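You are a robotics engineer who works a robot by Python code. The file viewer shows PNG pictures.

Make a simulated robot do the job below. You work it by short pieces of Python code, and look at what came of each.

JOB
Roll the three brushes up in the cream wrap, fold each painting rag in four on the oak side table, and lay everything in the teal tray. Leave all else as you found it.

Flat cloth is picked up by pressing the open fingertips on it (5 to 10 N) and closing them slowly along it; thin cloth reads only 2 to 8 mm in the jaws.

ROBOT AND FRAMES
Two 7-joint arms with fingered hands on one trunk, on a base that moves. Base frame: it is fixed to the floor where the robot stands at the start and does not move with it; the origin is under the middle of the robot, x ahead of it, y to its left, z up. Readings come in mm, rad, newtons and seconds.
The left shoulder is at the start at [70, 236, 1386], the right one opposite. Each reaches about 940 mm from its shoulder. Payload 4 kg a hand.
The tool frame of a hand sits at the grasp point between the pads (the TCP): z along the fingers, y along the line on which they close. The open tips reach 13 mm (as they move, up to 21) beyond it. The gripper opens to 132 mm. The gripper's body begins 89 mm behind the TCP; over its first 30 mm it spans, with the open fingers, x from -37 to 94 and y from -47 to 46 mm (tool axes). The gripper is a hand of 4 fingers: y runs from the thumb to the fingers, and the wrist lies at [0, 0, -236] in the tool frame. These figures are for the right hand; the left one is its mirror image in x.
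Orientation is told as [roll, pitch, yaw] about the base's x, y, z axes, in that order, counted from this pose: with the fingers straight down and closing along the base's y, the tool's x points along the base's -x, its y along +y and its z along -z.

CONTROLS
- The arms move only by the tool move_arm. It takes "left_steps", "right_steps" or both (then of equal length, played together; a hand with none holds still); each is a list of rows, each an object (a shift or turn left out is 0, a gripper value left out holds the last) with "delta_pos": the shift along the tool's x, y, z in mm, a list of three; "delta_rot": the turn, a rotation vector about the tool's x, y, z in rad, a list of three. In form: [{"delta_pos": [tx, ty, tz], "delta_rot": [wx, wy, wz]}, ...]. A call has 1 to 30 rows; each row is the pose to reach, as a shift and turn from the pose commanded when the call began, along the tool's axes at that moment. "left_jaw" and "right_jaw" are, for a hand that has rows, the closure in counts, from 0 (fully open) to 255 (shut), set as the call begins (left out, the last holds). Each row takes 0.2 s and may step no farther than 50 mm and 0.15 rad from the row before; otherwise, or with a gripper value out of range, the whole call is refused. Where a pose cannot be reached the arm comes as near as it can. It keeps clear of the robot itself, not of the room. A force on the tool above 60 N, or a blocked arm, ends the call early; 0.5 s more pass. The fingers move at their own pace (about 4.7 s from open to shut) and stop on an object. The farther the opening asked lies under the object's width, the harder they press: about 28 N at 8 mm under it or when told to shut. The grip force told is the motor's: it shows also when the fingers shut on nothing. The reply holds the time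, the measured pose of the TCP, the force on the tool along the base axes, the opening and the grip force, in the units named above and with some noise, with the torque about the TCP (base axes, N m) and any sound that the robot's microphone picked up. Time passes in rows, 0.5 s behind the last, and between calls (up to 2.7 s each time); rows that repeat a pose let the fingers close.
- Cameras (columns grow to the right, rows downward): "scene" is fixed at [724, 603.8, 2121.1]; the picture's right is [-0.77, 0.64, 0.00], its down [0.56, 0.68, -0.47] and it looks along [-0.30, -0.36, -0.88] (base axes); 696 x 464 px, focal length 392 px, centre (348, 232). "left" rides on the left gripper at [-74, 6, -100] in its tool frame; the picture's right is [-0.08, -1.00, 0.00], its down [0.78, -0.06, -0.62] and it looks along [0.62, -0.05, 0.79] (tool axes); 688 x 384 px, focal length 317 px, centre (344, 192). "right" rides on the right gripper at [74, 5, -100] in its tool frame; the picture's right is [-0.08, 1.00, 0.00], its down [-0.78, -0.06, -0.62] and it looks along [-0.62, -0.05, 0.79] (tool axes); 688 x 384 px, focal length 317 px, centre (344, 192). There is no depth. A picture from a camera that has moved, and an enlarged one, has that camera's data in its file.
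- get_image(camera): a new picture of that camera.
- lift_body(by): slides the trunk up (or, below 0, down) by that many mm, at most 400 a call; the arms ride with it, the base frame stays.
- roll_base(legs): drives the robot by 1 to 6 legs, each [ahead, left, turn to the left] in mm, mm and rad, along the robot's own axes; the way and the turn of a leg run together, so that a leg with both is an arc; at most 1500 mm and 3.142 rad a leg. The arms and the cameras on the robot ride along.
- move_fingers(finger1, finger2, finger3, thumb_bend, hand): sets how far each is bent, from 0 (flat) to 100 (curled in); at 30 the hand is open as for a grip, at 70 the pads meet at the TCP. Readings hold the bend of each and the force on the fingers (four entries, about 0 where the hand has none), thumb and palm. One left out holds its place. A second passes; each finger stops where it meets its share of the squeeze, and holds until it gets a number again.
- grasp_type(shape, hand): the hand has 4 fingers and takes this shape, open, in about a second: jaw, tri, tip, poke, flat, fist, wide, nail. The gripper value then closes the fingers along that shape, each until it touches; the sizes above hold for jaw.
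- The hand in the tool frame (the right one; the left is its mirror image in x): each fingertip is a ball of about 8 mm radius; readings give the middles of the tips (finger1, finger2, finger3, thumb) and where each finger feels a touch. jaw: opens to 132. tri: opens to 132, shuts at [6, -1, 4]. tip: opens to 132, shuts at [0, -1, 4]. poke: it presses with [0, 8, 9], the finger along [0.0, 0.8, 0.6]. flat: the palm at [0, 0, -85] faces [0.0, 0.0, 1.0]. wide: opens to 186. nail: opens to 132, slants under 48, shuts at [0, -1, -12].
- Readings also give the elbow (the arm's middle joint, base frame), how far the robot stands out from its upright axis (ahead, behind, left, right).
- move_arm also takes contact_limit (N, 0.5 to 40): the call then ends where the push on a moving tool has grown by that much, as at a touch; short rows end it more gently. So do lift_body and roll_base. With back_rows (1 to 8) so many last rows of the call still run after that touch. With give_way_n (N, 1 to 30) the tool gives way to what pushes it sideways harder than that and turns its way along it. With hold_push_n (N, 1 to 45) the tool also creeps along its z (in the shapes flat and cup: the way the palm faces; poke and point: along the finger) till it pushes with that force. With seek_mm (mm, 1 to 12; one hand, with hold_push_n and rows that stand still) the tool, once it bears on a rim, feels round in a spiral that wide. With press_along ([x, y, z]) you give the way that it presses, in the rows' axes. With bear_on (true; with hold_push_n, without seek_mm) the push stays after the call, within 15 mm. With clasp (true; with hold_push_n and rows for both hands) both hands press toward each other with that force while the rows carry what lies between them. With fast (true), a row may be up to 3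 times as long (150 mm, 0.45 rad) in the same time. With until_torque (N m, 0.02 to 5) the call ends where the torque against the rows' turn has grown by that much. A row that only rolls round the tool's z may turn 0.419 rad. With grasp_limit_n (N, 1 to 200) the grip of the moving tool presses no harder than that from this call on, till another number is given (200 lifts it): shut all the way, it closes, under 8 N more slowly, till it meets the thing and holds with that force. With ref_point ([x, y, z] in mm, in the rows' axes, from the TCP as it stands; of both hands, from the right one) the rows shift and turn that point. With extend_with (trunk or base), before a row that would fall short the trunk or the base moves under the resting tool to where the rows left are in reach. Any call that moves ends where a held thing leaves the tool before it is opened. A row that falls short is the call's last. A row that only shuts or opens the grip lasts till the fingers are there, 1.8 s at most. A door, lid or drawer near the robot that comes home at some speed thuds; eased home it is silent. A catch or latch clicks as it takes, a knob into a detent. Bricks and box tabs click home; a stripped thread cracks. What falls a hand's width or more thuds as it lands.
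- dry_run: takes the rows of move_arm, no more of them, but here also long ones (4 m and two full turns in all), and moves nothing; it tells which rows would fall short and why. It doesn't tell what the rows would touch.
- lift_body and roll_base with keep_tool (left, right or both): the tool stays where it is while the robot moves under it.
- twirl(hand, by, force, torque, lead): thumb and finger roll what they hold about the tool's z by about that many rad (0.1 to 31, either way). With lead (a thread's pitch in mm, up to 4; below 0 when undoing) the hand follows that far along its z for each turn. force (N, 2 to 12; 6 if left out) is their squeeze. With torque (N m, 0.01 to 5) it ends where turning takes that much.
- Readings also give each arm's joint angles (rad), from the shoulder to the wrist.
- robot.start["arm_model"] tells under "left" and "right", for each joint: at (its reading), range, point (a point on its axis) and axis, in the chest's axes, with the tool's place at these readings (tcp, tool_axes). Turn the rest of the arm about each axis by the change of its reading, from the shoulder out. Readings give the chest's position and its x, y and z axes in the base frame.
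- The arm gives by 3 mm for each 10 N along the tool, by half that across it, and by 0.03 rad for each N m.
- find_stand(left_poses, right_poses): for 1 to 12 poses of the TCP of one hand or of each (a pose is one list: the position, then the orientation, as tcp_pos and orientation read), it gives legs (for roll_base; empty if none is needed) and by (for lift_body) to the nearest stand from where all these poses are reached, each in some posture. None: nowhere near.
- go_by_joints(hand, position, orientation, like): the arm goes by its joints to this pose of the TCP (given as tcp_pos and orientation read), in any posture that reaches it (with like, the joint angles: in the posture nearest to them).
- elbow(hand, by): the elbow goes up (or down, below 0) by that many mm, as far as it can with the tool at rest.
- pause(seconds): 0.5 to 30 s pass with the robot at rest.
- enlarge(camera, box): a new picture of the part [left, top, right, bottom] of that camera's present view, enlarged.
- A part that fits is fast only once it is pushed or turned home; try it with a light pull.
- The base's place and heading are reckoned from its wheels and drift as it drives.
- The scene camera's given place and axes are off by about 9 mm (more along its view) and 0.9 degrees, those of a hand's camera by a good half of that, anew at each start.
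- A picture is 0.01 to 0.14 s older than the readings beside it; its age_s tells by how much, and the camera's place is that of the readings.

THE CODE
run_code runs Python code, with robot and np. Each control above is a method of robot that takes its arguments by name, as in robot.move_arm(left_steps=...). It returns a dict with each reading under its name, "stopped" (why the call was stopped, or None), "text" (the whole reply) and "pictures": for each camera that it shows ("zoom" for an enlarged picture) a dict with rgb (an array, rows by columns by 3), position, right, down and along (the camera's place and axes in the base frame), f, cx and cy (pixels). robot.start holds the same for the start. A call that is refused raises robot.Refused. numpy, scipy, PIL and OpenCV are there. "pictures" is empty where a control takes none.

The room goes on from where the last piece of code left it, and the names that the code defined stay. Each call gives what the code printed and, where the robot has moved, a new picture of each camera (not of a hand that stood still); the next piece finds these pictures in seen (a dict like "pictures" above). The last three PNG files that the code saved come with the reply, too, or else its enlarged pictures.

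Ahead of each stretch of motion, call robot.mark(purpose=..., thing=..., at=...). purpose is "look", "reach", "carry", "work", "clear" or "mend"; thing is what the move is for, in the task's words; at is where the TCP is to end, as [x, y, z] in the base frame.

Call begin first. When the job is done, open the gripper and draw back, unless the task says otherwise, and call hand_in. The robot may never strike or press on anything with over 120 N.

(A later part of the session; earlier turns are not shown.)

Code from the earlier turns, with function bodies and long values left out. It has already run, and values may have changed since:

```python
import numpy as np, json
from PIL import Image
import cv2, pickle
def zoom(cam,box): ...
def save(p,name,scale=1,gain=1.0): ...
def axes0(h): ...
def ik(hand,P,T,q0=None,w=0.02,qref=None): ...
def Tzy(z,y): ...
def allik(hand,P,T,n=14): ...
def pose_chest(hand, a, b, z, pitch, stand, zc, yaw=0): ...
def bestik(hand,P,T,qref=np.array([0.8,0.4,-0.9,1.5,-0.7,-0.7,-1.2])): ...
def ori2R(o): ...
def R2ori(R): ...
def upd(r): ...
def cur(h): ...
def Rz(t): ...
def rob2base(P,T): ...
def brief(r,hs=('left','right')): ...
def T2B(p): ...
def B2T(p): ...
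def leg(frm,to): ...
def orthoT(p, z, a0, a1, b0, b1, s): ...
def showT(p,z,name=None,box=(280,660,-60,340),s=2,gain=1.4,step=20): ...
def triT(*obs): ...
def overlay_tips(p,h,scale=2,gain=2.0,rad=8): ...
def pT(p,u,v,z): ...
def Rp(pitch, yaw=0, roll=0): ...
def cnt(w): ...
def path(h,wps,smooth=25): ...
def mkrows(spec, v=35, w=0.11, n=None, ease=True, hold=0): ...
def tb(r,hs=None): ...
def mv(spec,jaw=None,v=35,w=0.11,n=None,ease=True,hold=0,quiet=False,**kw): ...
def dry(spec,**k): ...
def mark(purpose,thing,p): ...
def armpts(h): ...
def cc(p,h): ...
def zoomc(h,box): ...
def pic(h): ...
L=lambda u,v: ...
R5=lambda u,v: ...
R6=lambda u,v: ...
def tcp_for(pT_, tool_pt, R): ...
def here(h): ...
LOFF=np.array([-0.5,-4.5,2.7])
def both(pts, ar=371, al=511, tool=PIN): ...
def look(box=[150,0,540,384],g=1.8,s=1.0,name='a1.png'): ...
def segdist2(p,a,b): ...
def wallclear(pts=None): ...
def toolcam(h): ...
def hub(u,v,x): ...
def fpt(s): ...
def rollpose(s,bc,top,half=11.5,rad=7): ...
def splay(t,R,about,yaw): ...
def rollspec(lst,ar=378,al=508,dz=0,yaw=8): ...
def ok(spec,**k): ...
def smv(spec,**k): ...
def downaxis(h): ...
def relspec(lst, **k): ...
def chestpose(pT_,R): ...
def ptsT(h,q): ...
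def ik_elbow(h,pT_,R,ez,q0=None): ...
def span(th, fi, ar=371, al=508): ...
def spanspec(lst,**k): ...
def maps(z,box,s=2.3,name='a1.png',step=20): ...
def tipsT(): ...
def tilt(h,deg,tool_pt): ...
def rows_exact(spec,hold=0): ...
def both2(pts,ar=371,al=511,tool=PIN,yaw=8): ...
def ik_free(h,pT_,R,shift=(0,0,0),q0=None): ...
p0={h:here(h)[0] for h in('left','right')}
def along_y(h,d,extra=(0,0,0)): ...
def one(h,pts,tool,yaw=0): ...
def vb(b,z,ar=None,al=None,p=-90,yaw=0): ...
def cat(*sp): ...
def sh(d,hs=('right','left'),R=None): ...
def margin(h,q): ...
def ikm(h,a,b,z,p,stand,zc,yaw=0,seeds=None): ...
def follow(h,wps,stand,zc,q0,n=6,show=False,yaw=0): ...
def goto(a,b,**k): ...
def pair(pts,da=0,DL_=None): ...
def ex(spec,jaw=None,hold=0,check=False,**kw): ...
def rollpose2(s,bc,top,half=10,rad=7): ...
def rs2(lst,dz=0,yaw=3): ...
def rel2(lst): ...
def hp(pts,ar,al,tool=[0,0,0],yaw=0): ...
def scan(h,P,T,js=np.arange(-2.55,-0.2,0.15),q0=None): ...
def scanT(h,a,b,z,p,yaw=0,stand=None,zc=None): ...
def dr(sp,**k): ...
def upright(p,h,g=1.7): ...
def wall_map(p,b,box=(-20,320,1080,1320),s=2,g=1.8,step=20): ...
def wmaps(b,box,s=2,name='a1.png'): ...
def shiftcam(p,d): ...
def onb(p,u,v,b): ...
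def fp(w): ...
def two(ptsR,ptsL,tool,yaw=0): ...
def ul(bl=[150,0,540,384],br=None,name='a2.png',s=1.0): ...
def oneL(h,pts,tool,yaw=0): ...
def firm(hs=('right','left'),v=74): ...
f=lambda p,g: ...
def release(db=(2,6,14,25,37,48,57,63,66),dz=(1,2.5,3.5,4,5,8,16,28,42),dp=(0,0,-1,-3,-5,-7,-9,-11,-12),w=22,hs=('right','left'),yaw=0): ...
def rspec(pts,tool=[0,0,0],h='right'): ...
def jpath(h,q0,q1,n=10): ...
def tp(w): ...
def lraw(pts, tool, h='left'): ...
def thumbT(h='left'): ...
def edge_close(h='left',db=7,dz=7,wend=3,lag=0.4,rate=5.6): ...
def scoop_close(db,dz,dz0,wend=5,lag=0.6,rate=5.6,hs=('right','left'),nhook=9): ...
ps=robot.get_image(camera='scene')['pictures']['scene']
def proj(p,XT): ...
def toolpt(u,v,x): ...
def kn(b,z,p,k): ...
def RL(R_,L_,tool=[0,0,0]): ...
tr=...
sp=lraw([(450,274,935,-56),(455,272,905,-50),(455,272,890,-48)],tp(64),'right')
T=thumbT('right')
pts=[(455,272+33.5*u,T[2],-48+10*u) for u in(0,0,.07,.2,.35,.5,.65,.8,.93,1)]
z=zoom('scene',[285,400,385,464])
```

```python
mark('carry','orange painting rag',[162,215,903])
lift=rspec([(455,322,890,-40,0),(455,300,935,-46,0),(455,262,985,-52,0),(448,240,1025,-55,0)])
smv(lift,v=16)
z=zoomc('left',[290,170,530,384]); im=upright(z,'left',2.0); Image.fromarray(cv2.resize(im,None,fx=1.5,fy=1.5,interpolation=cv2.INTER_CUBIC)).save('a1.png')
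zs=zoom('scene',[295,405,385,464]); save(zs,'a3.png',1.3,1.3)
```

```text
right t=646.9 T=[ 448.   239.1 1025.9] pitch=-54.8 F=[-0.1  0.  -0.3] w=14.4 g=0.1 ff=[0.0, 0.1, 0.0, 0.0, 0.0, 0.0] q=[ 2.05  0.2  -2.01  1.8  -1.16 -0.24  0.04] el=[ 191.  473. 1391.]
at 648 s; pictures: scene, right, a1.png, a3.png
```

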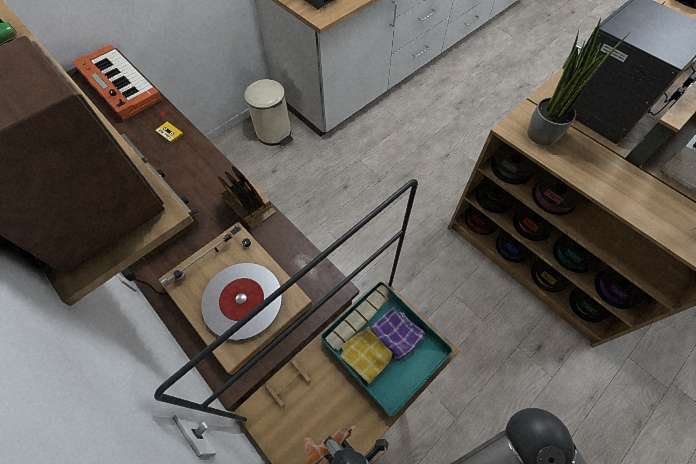

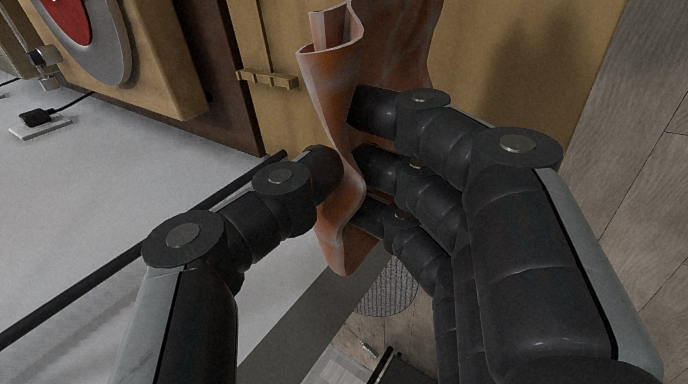

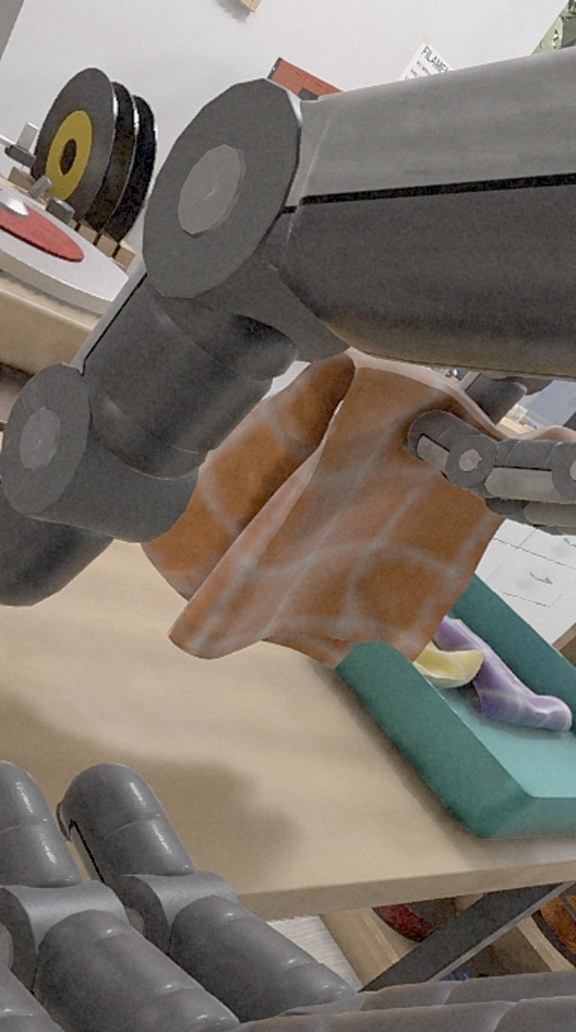

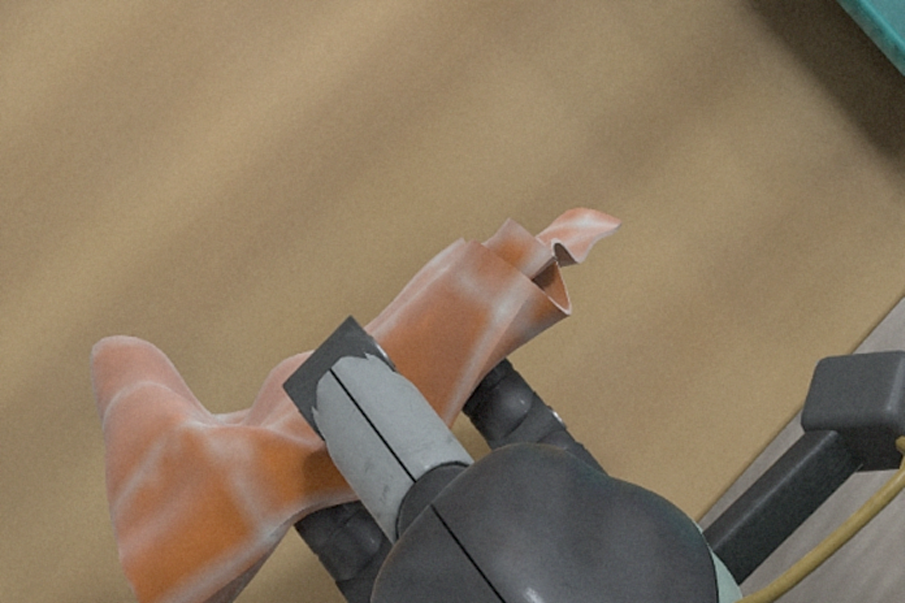

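```python
B=213
car=rspec([(400,228,1032,-55,35),(345,216,1025,-52,75),(305,B,1008,-48,90)])
lay=rspec([(280,B,996,-46,90),(245,B,970,-46,90),(205,B,940,-48,90),(178,B,917,-50,90),(160,B,906,-51,90)])
print(dr(cat(car,lay),v=25,w=0.11))
smv(car,v=22,w=0.11)
zs=zoom('scene',[325,350,425,440]); showT(zs,900-29,'a3.png',box=(150,420,100,330),s=3.5)
z=zoomc('left',[270,220,470,384]); im=upright(z,'left',2.0); Image.fromarray(cv2.resize(im,None,fx=1.5,fy=1.5,interpolation=cv2.INTER_CUBIC)).save('a1.png')
```

```text
every row is in reach
right t=652.1 T=[ 304.5  213.4 1006.8] pitch=-90.1 F=[-0.2 -1.2 -0.6] w=14.4 g=0.0 ff=[0.0, 0.1, 0.0, 0.0, 0.0, 0.0] q=[ 1.93  0.72 -2.22  1.37 -0.56  0.84 -2.09] el=[  23.  515. 1323.]
at 653 s; pictures: scene, right, a3.png, a1.png
```

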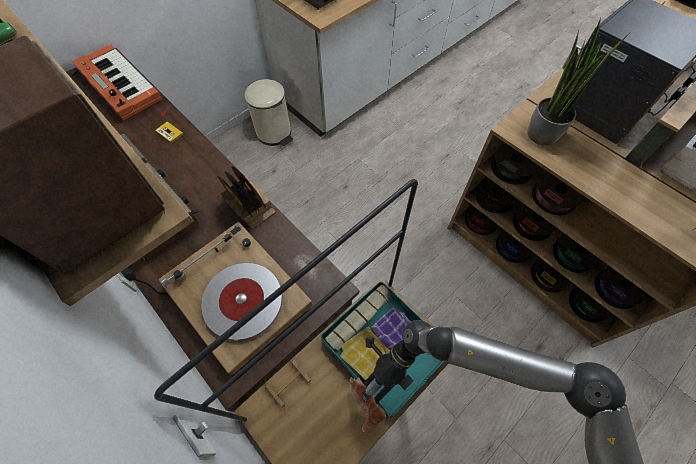

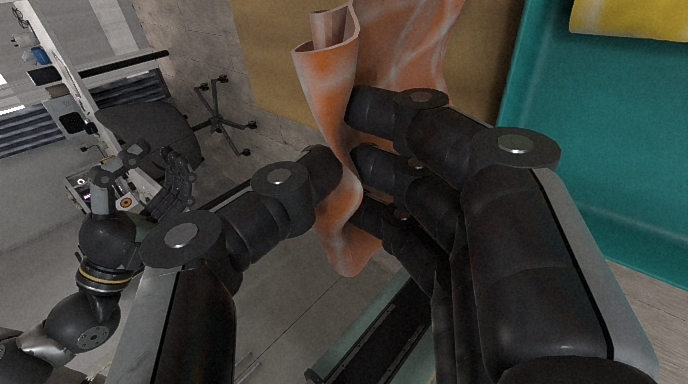

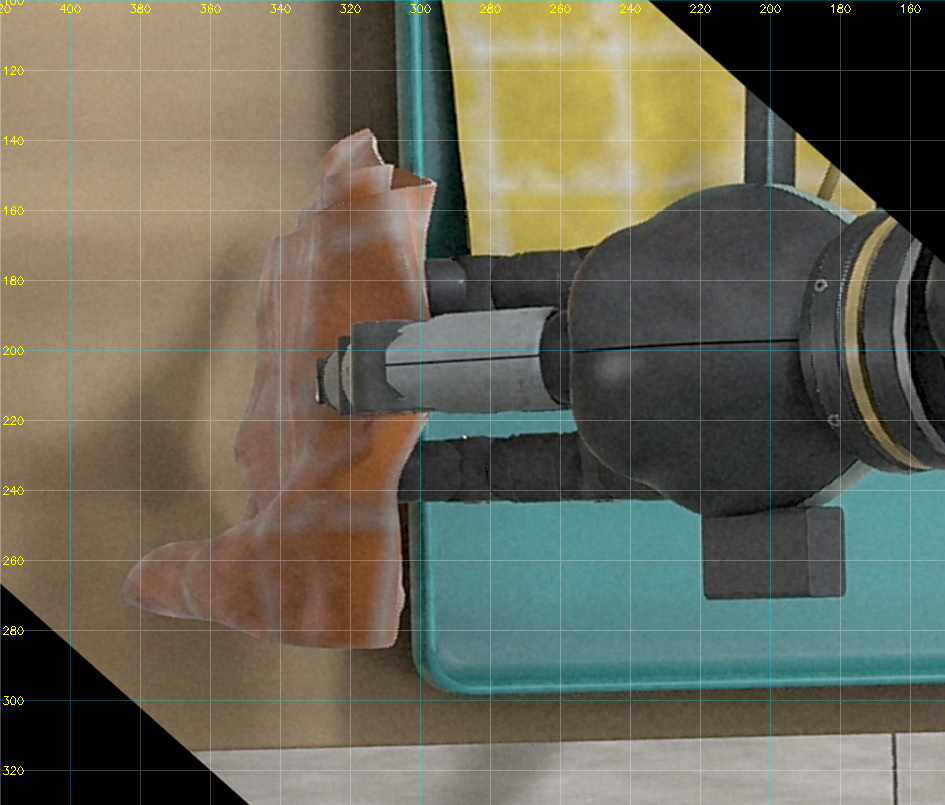

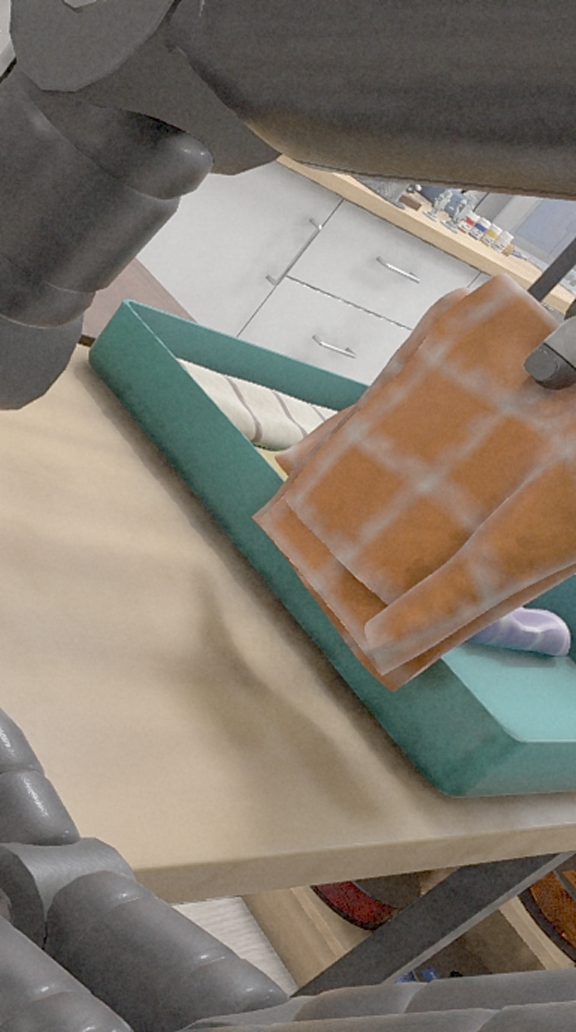

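```python
smv(lay,v=13,w=0.1)
zs=zoom('scene',[325,300,455,425]); showT(zs,838,'a3.png',box=(20,330,40,320),s=3.2)
pl=pic('left'); u,v=proj(pl,[215,210,885]); u,v=int(u),int(v); v=min(v,384-50)
z=zoomc('left',[u-70,v-50,u+70,v+50]); Image.fromarray(cv2.resize(upright(z,'left',1.8),None,fx=1.4,fy=1.4,interpolation=cv2.INTER_CUBIC)).save('a1.png')
z=zoomc('right',[150,0,450,330]); Image.fromarray(cv2.resize(upright(z,'right'),None,fx=1.4,fy=1.4,interpolation=cv2.INTER_CUBIC)).save('a2.png')
```

```text
right t=656.9 T=[160.4 213.7 906.5] pitch=-90.0 F=[ 0.1 -1.  -0.5] w=14.1 g=0.0 ff=[0.0, 0.1, 0.0, 0.0, 0.0, 0.0] q=[ 1.75  0.77 -2.31  1.08 -0.62  0.99 -2.45] el=[   6.  518. 1270.]
at 657 s; pictures: scene, right, a3.png, a1.png, a2.png
```

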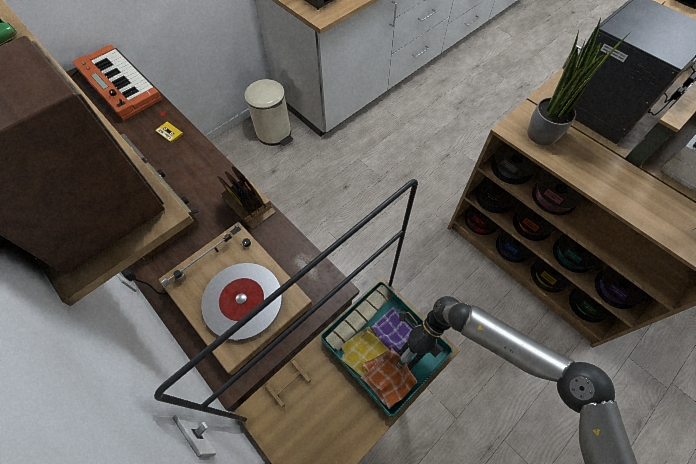

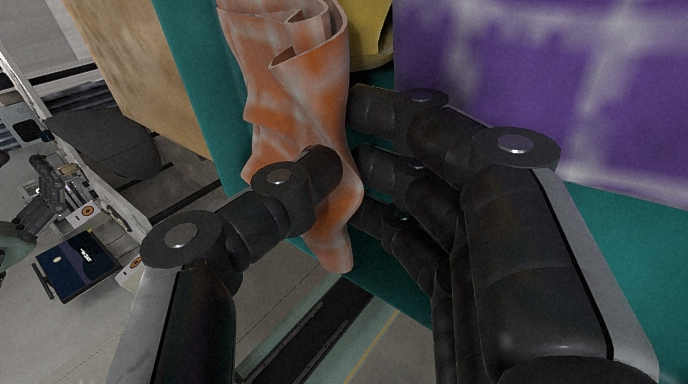

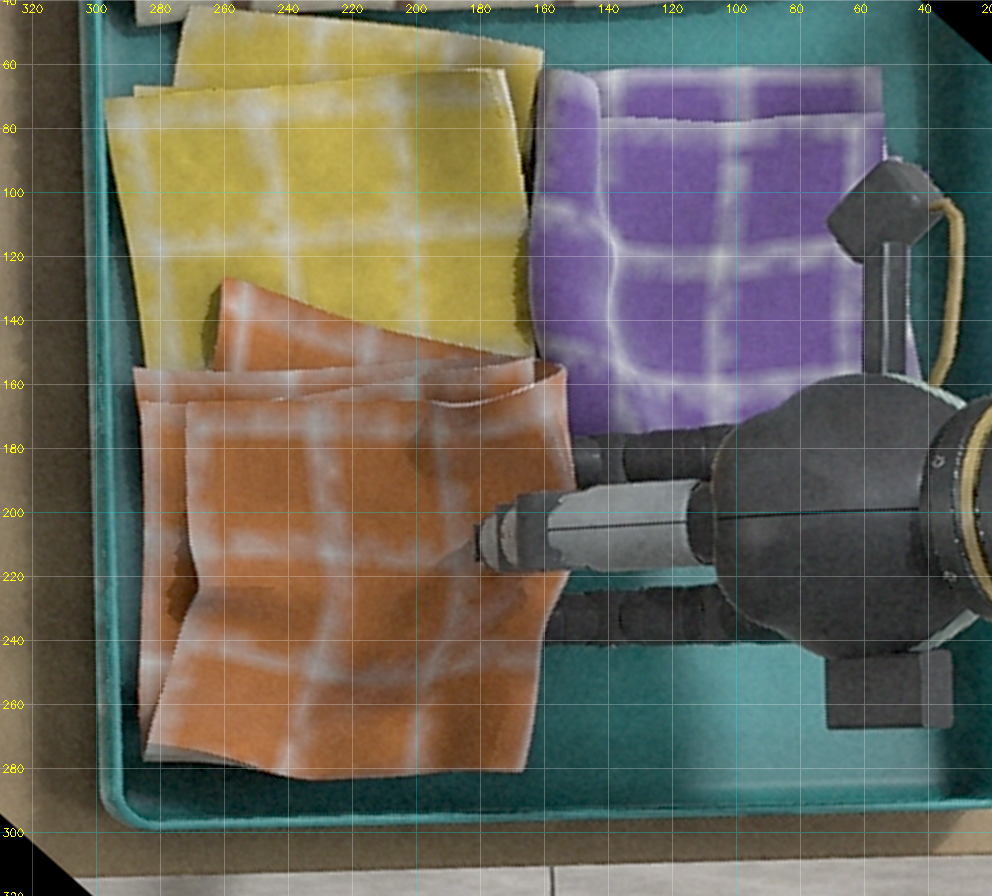

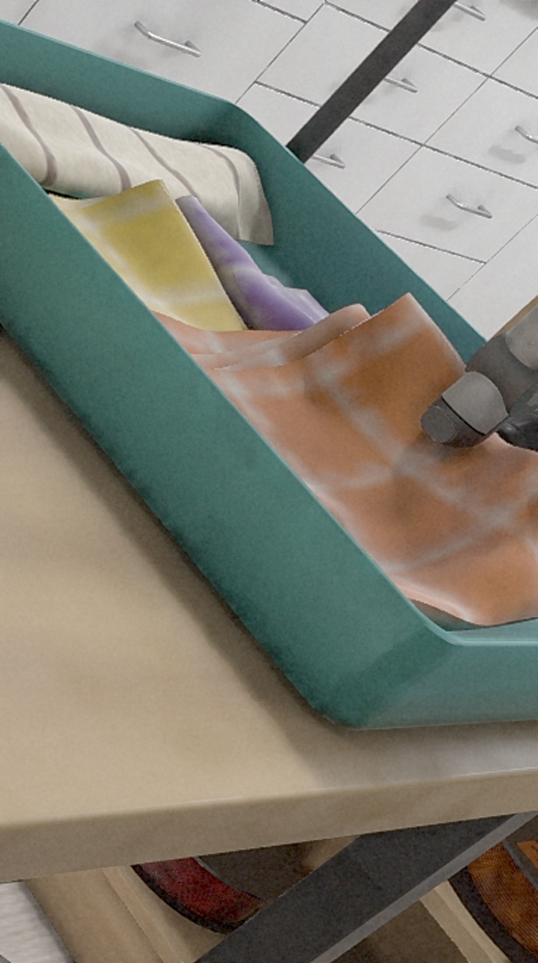

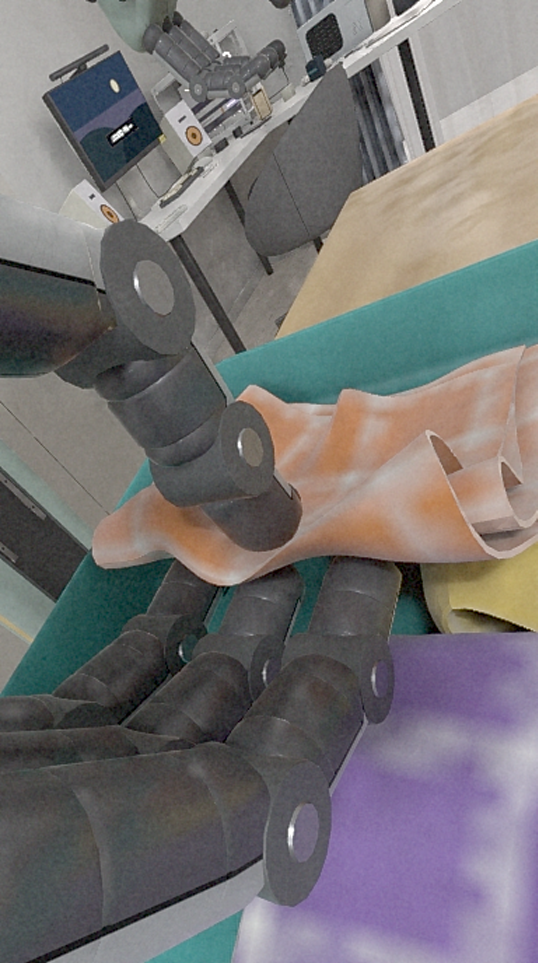

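```python
P=B2T(cur('right')[0])
pts=[(P[0]-d,P[1]+db,P[2]+z,-51+p,90) for d,db,z,p in[(2,0,1,0),(6,0,3,0),(13,1,5,-1),(22,3,7,-3),(31,6,12,-4),(38,10,24,-5),(42,15,42,-6),(44,20,62,-6),(45,24,80,-6)]]
mark('clear','orange painting rag',pts[-1][:3])
ex(rspec(pts),jaw={'right':26},check=True,grasp_limit_n=10)
zs=zoom('scene',[315,275,465,425]); showT(zs,838,'a3.png',box=(0,330,-40,320),s=2.8)
pl=pic('left'); u,v=proj(pl,[200,190,885]); u,v=int(u),int(v); v=min(v,384-55)
z=zoomc('left',[u-75,v-55,u+75,v+55]); Image.fromarray(cv2.resize(upright(z,'left',1.8),None,fx=1.4,fy=1.4,interpolation=cv2.INTER_CUBIC)).save('a1.png')
```

```text
right t=659.2 T=[115.  238.1 987. ] pitch=-90.2 F=[ 0.1 -1.1 -0.3] w=26.6 g=0.1 ff=[0.0, 0.1, 0.1, 0.1, 0.1, 0.1] q=[ 1.99  0.84 -2.35  1.18 -0.95  0.95 -2.62] el=[ -14.  547. 1324.]
at 659 s; pictures: scene, right, a3.png, a1.png
```

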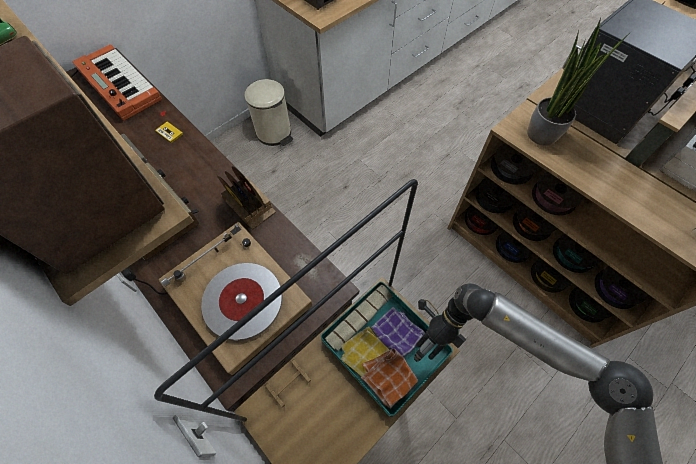

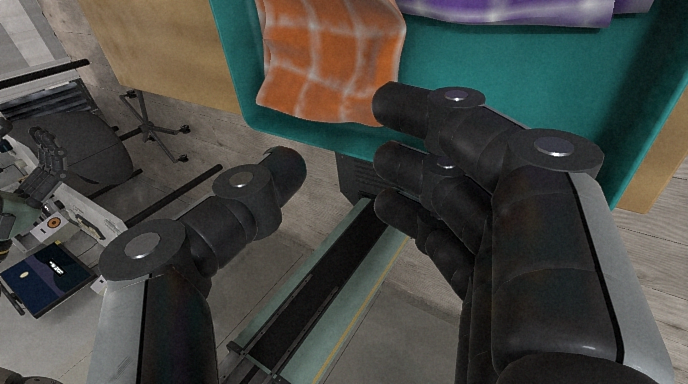

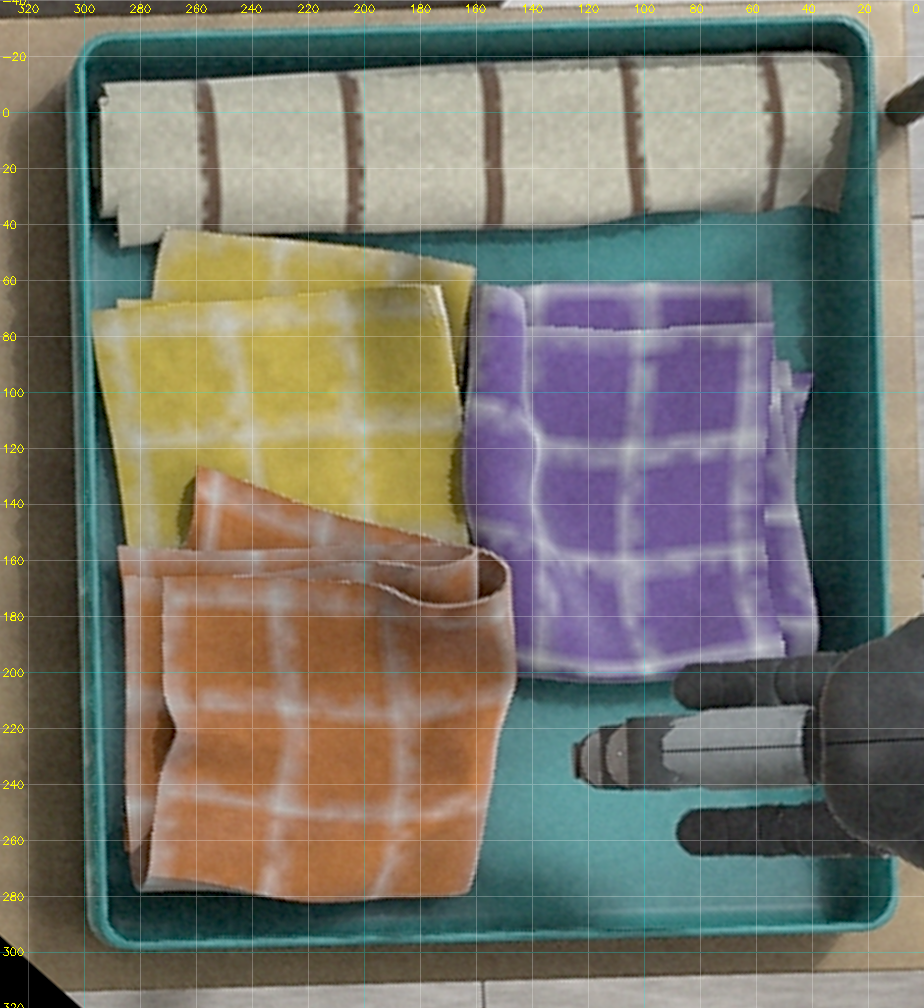

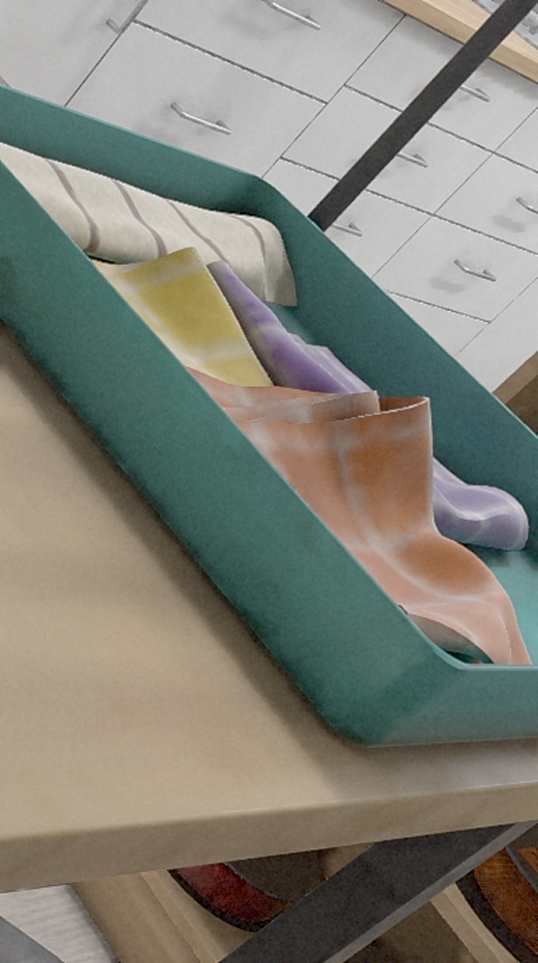

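```python
pl=pic('left'); u,v=proj(pl,[150,170,905]); u,v=int(u),int(v); print(u,v)
zl=zoomc('left',[u-40,v-25,u+40,v+25]); save(zl,'a1.png',1.5,1.8)
zs=zoom('scene',[368,335,412,371]); save(zs,'a3.png',1.4,1.3)
zr=zoomc('right',[240,0,480,134]); save(zr,'a2.png',1.5,1.6)
```

```text
358 350
at 659 s; pictures: a1.png, a3.png, a2.png
```

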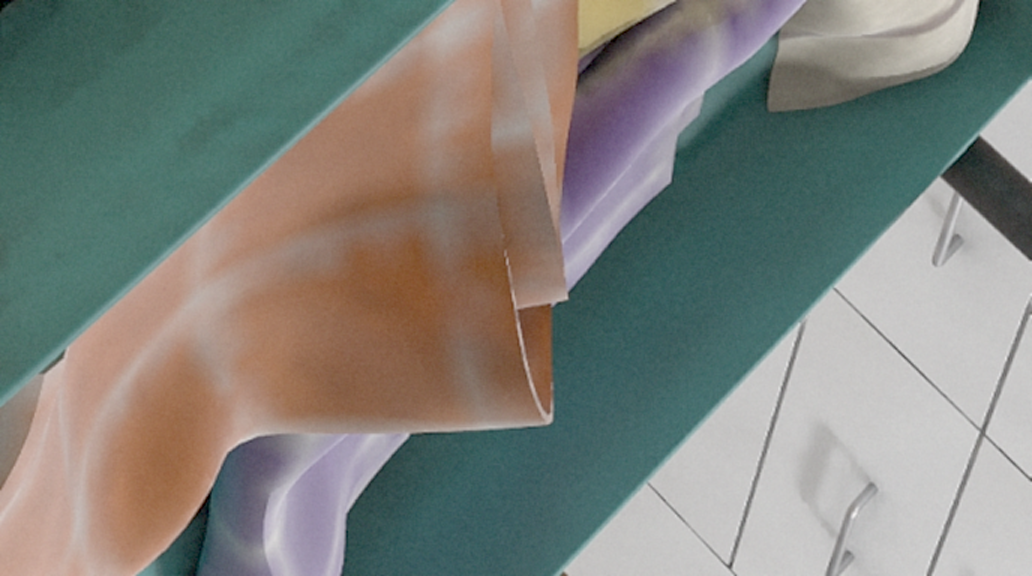

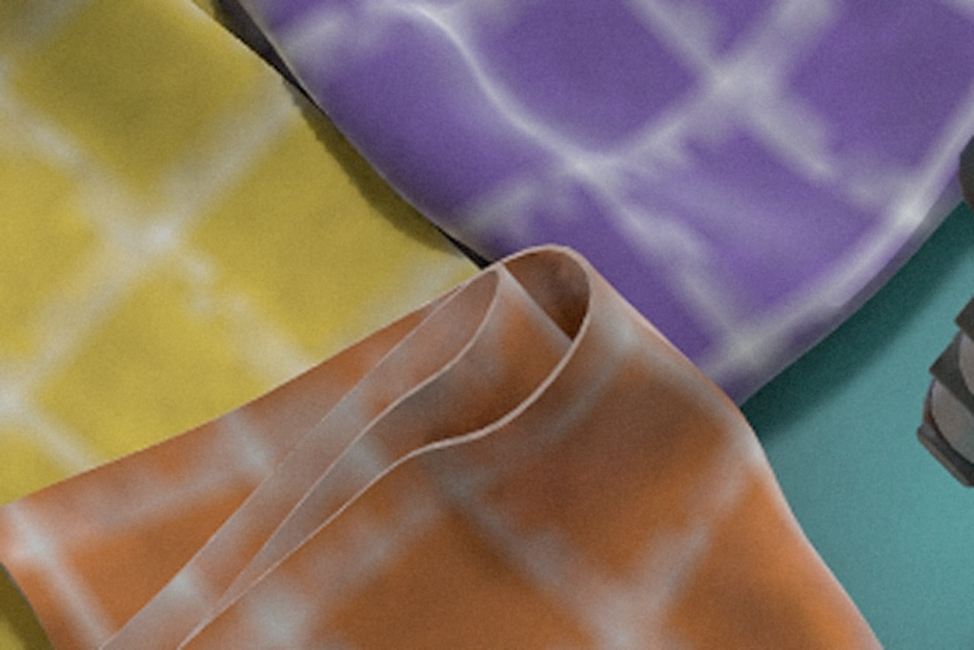

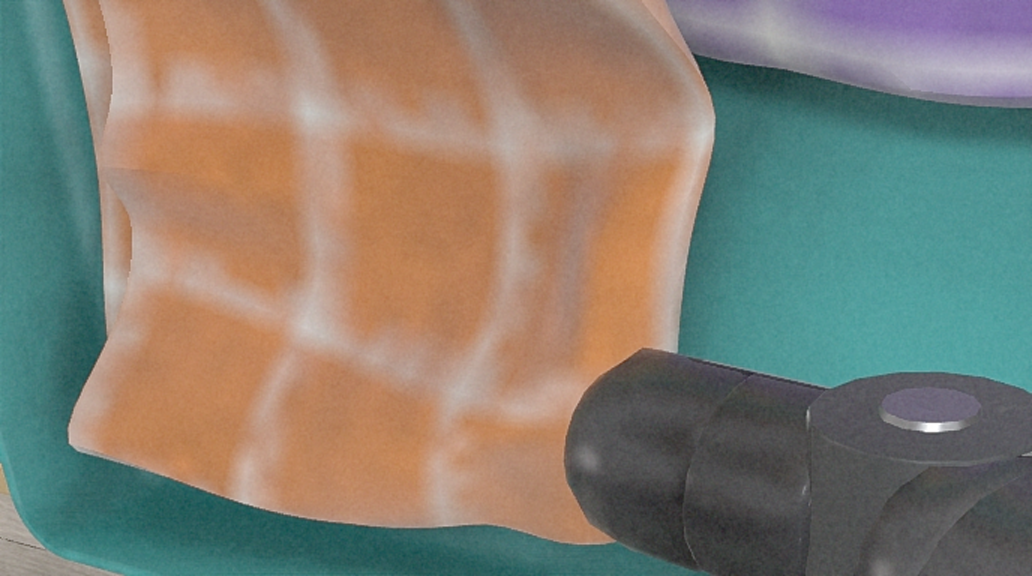

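```python
zl2=shiftcam(zl,-LOFF+np.array([8,0,0]))
for z in(895,905,915,925): print(z,pT(zl2,548/1.5,420/1.5,z),pT(zs,585/1.4,275/1.4,z-29)-[15,0,0],'| right rim',pT(zl2,830/1.5,290/1.5,z))
```

```text
895 [ 56.8 144.  895. ] [140.9 170.1 866. ] | right rim [-37.2  42.3 895. ]
905 [ 99.3 161.1 905. ] [143.1 170.9 876. ] | right rim [ 11.2  65.8 905. ]
915 [141.8 178.2 915. ] [145.3 171.6 886. ] | right rim [ 59.6  89.3 915. ]
925 [184.3 195.3 925. ] [147.5 172.3 896. ] | right rim [108.  112.8 925. ]
at 659 s; pictures: none, as the robot has not moved
```

```python
sp=RL([(110,300,1040,-55,65),(130,400,1080,-50,25)],[(656,365,1020,-46,0),(660,410,1070,-46,0)])
print(dr(sp,n=20))
mark('clear','hands away from the tray',[130,400,1080])
smv(sp,n=20,jaw={'right':132,'left':132},grasp_limit_n=200)
ps=robot.get_image(camera='scene')['pictures']['scene']; p0=robot.start['pictures']['scene']
Image.fromarray(cv2.resize(np.vstack([p0['rgb'],ps['rgb']]),None,fx=1.5,fy=1.5,interpolation=cv2.INTER_CUBIC)).save('a1.png')
zs=zoom('scene',[310,272,470,425]); showT(zs,838,'a3.png',box=(0,330,-40,320),s=2.8)
d=cv2.GaussianBlur(np.abs(p0['rgb'].astype(int)-ps['rgb'].astype(int)).max(2).astype(np.uint8),(3,3),0)
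Image.fromarray(cv2.resize(np.clip(d.astype(int)*4,0,255).astype(np.uint8),None,fx=1.6,fy=1.6)).save('a2.png')
```

```text
left hand would fall short: row 10, 11, 12, 13, 14, 15, 16, 17, 18, 19, 20 (row 10: joint 4, 5 at its end (1 is at the shoulder); short by 5.0 mm and 0.0 rad; the last pose is in reach with the trunk moved by -150.0 mm; with extend_with the robot looks for a place from which the rows are in reach)
left hand would fall short: row 10, 11, 12, 13, 14, 15, 16, 17, 18, 19, 20 (row 10: joint 4, 5 at its end (1 is at the shoulder); short by 5.0 mm and 0.0 rad; the last pose is in reach with the trunk moved by -150.0 mm; with extend_with the robot looks for a place from which the rows are in reach)
left fingertips at the last pose, as now bent (base frame): [[968.0, 768.0, 1056.0], [945.0, 767.0, 1056.0], [922.0, 767.0, 1056.0], [946.0, 739.0, 1084.0]]
right fingertips at the last pose, as now bent (base frame): [[389.0, 733.0, 1061.0], [409.0, 744.0, 1061.0], [430.0, 754.0, 1061.0], [424.0, 715.0, 1091.0]]
Traceback (most recent call last):
  File "code285", line 4, in <module>
    smv(sp,n=20,jaw={'right':132,'left':132},grasp_limit_n=200)
    ~~~^^^^^^^^^^^^^^^^^^^^^^^^^^^^^^^^^^^^^^^^^^^^^^^^^^^^^^^^
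  File "code47", line 18, in smv
    assert ok(spec,**k),'dry run failed'
           ~~^^^^^^^^^^
AssertionError: dry run failed
at 659 s; pictures: scene
```

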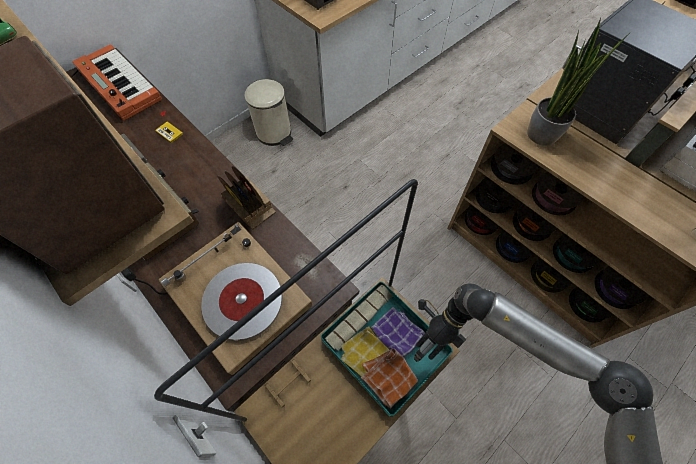

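```python
sp=RL([(110,300,1040,-55,65),(130,400,1080,-55,25)],[(654,344,990,-47,0),(654,350,1000,-49,0)])
print(dr(sp,n=20))
mark('clear','hands away from the tray',[130,400,1080])
smv(sp,n=20,jaw={'right':132,'left':132},grasp_limit_n=200)
ps=robot.get_image(camera='scene')['pictures']['scene']; p0=robot.start['pictures']['scene']
Image.fromarray(cv2.resize(np.vstack([p0['rgb'],ps['rgb']]),None,fx=1.5,fy=1.5,interpolation=cv2.INTER_CUBIC)).save('a1.png')
zs=zoom('scene',[310,272,470,425]); showT(zs,838,'a3.png',box=(0,330,-40,320),s=2.8)
d=cv2.GaussianBlur(np.abs(p0['rgb'].astype(int)-ps['rgb'].astype(int)).max(2).astype(np.uint8),(3,3),0)
Image.fromarray(cv2.resize(np.clip(d.astype(int)*4,0,255).astype(np.uint8),None,fx=1.6,fy=1.6)).save('a2.png')
```

```text
every row is in reach
right t=663.6 T=[ 129.8  399.9 1078.7] pitch=-57.2 F=[-0.2 -0.5 -0.1] w=132.1 g=0.1 ff=[0.0, 0.0, 0.1, 0.1, 0.0, 0.0] q=[ 2.28  1.63 -1.85  2.41 -1.31  0.05 -1.15] el=[-123.  767. 1241.]
left t=663.6 T=[ 653.5  345.  1002.5] pitch=-49.0 F=[ 0.8 -0.8 -1. ] w=131.7 g=0.1 ff=[0.0, 0.0, 0.1, 0.0, 0.0, 0.0] q=[ 2.08  0.74 -2.1   2.41 -1.18 -0.6  -0.  ] el=[ 915.  556. 1362.]
at 664 s; pictures: scene, right, left, a1.png, a3.png, a2.png
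```

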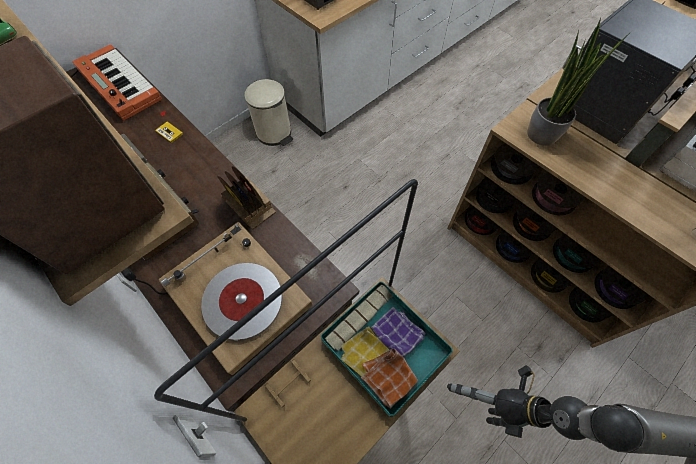

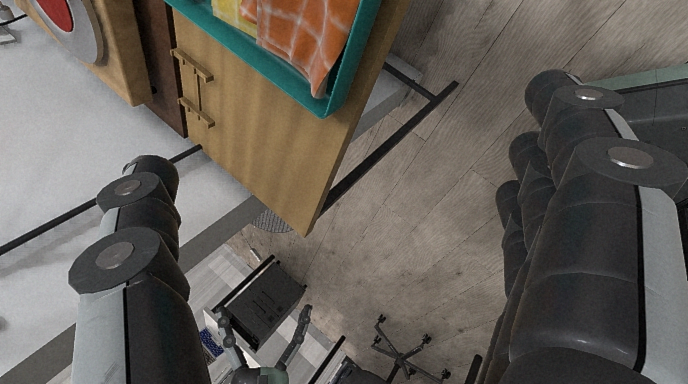

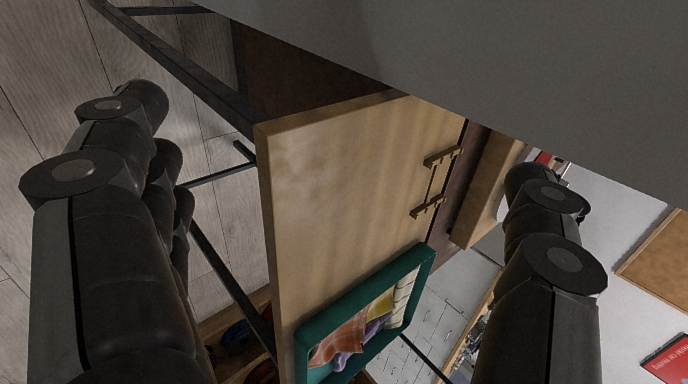

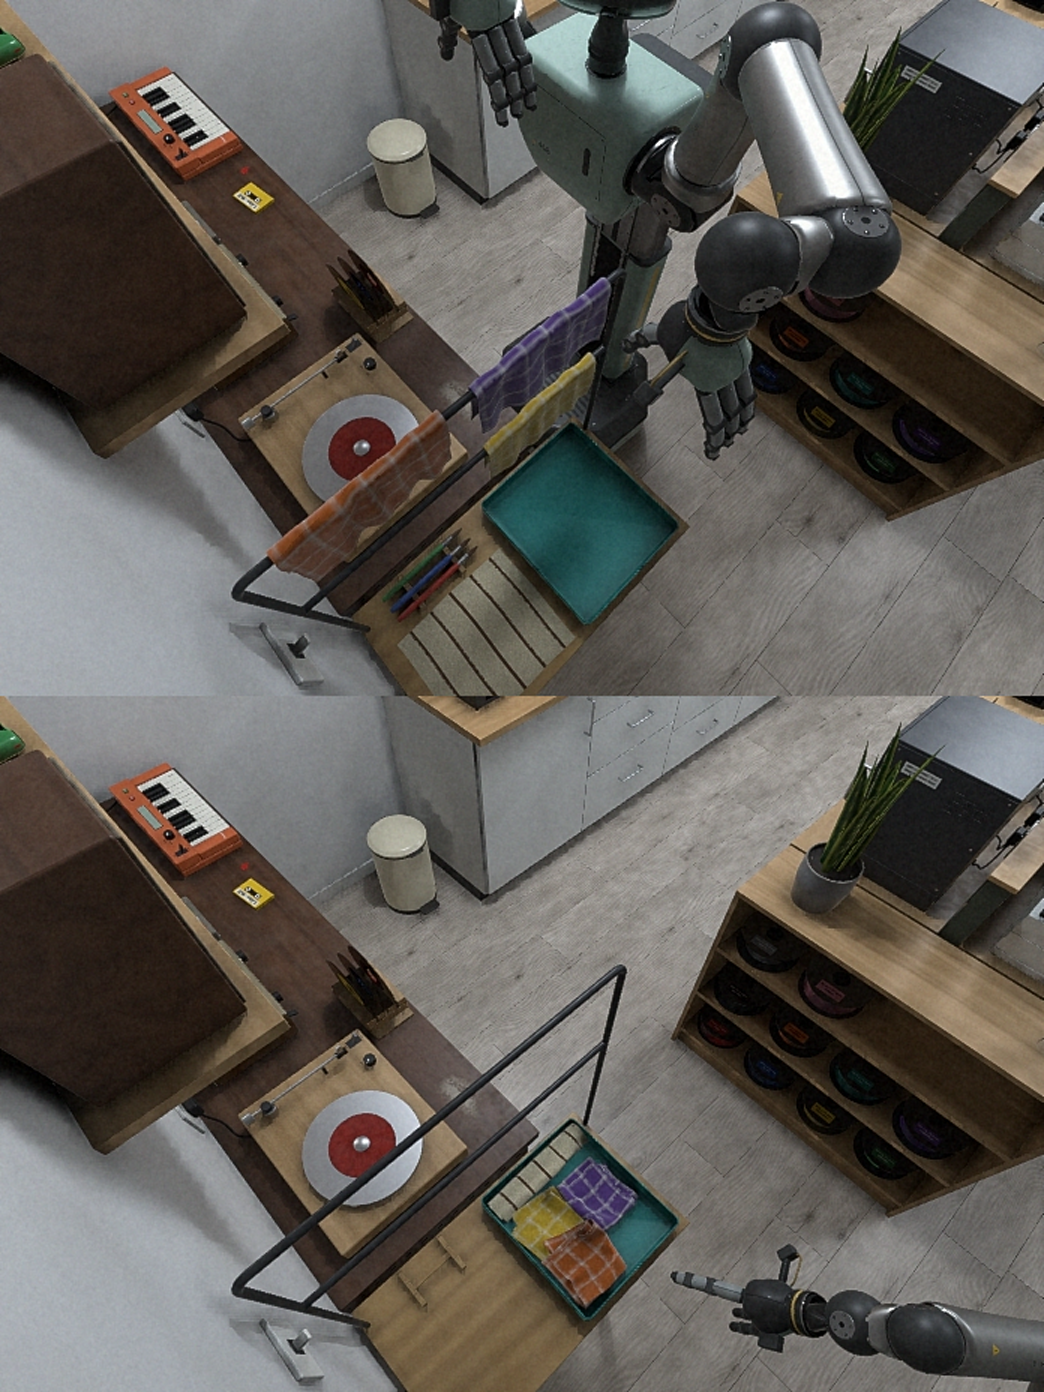

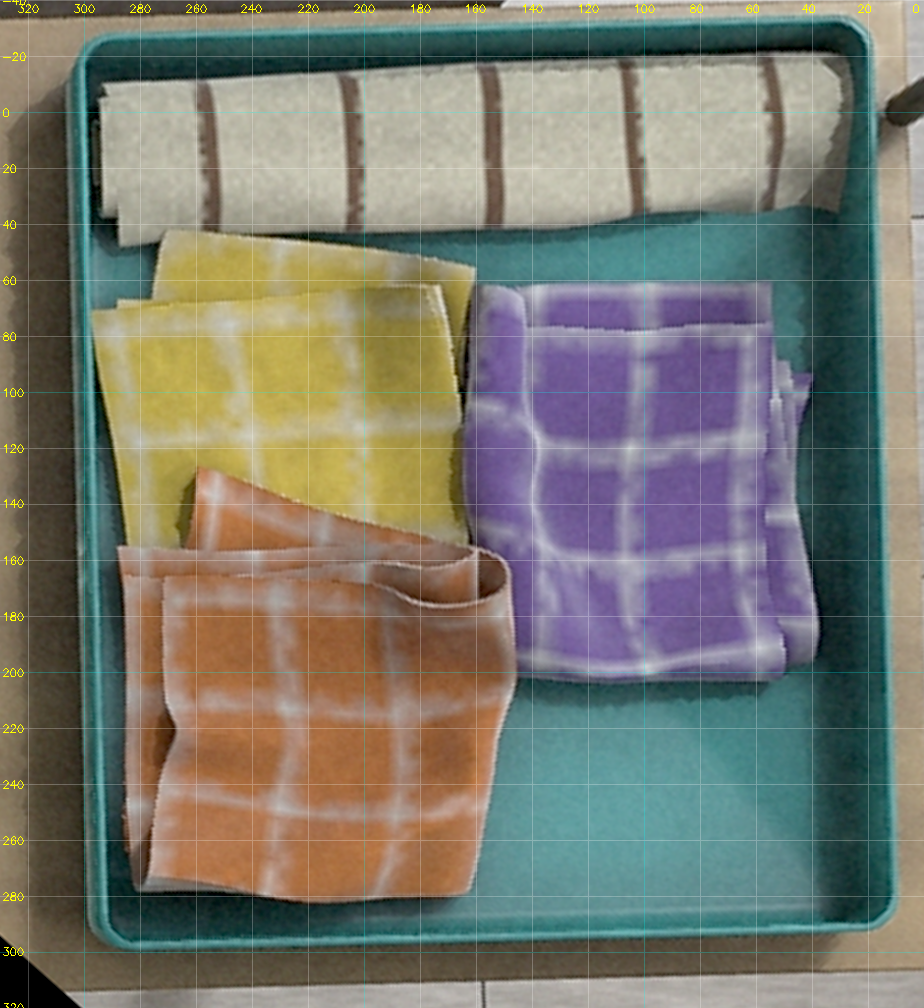

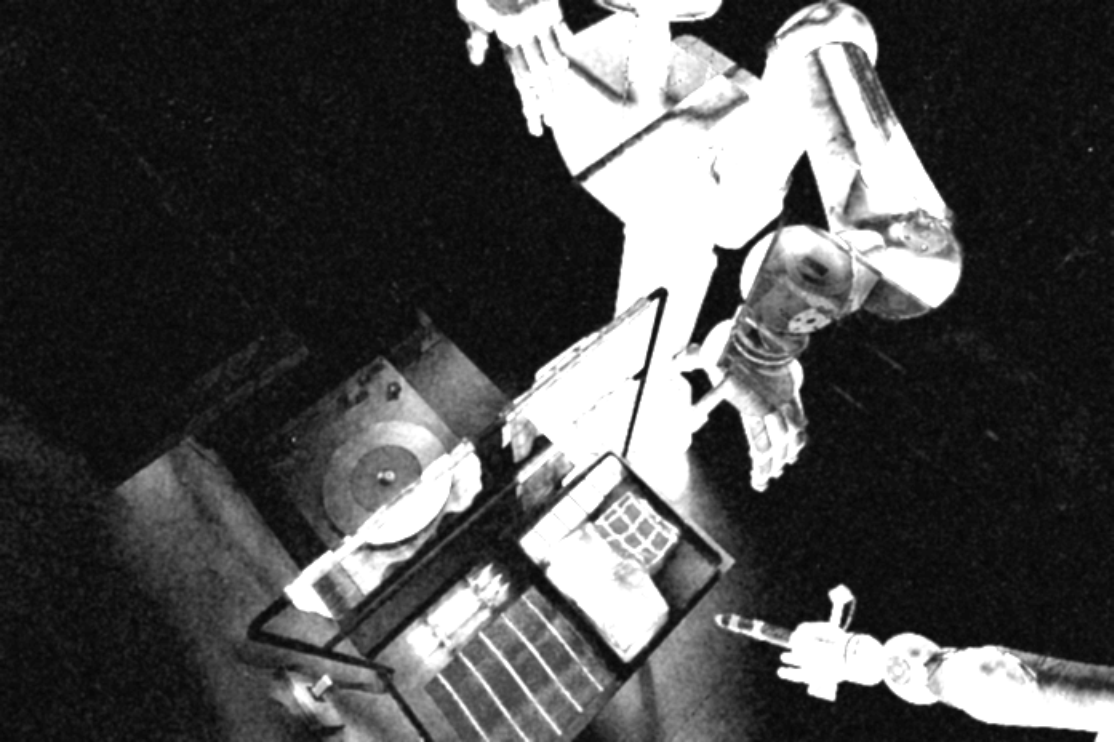

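```python
c=lambda p:cv2.resize(p['rgb'][405:464,160:235],None,fx=8,fy=8,interpolation=cv2.INTER_CUBIC)
Image.fromarray(np.hstack([c(p0),c(ps)])).save('a1.png')
c2=lambda p:cv2.resize(p['rgb'][345:425,250:330],None,fx=7,fy=7,interpolation=cv2.INTER_CUBIC)
Image.fromarray(np.hstack([c2(p0),c2(ps)])).save('a2.png')
```

```text
at 664 s; pictures: a1.png, a2.png
```

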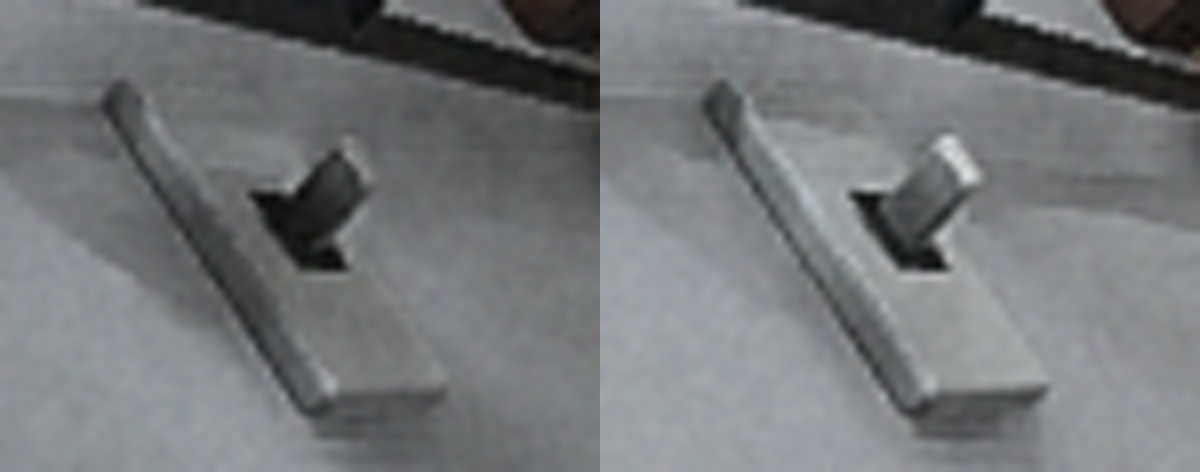

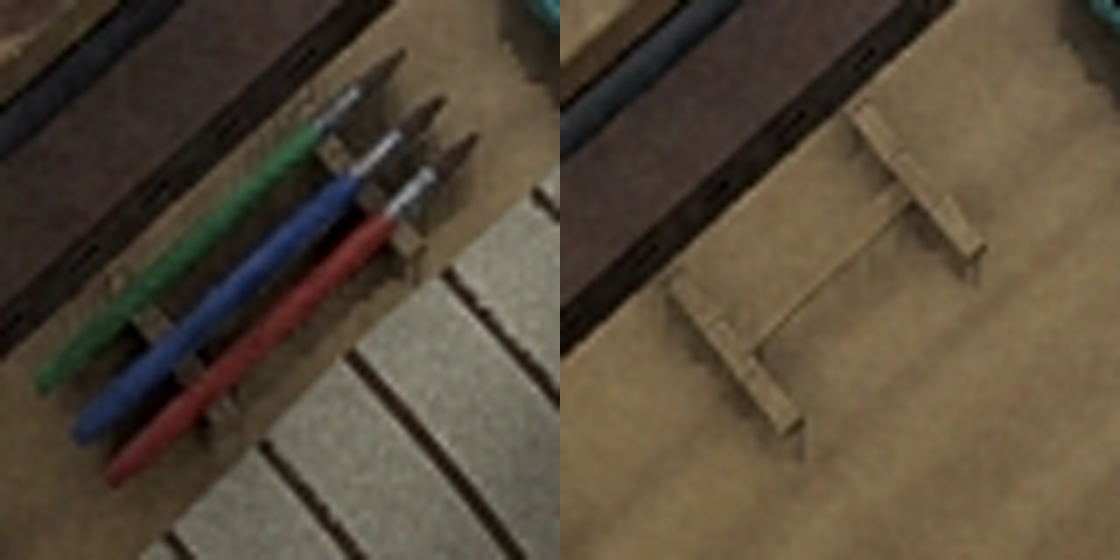

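Request:
hand_in()

```text
Handed in.
```

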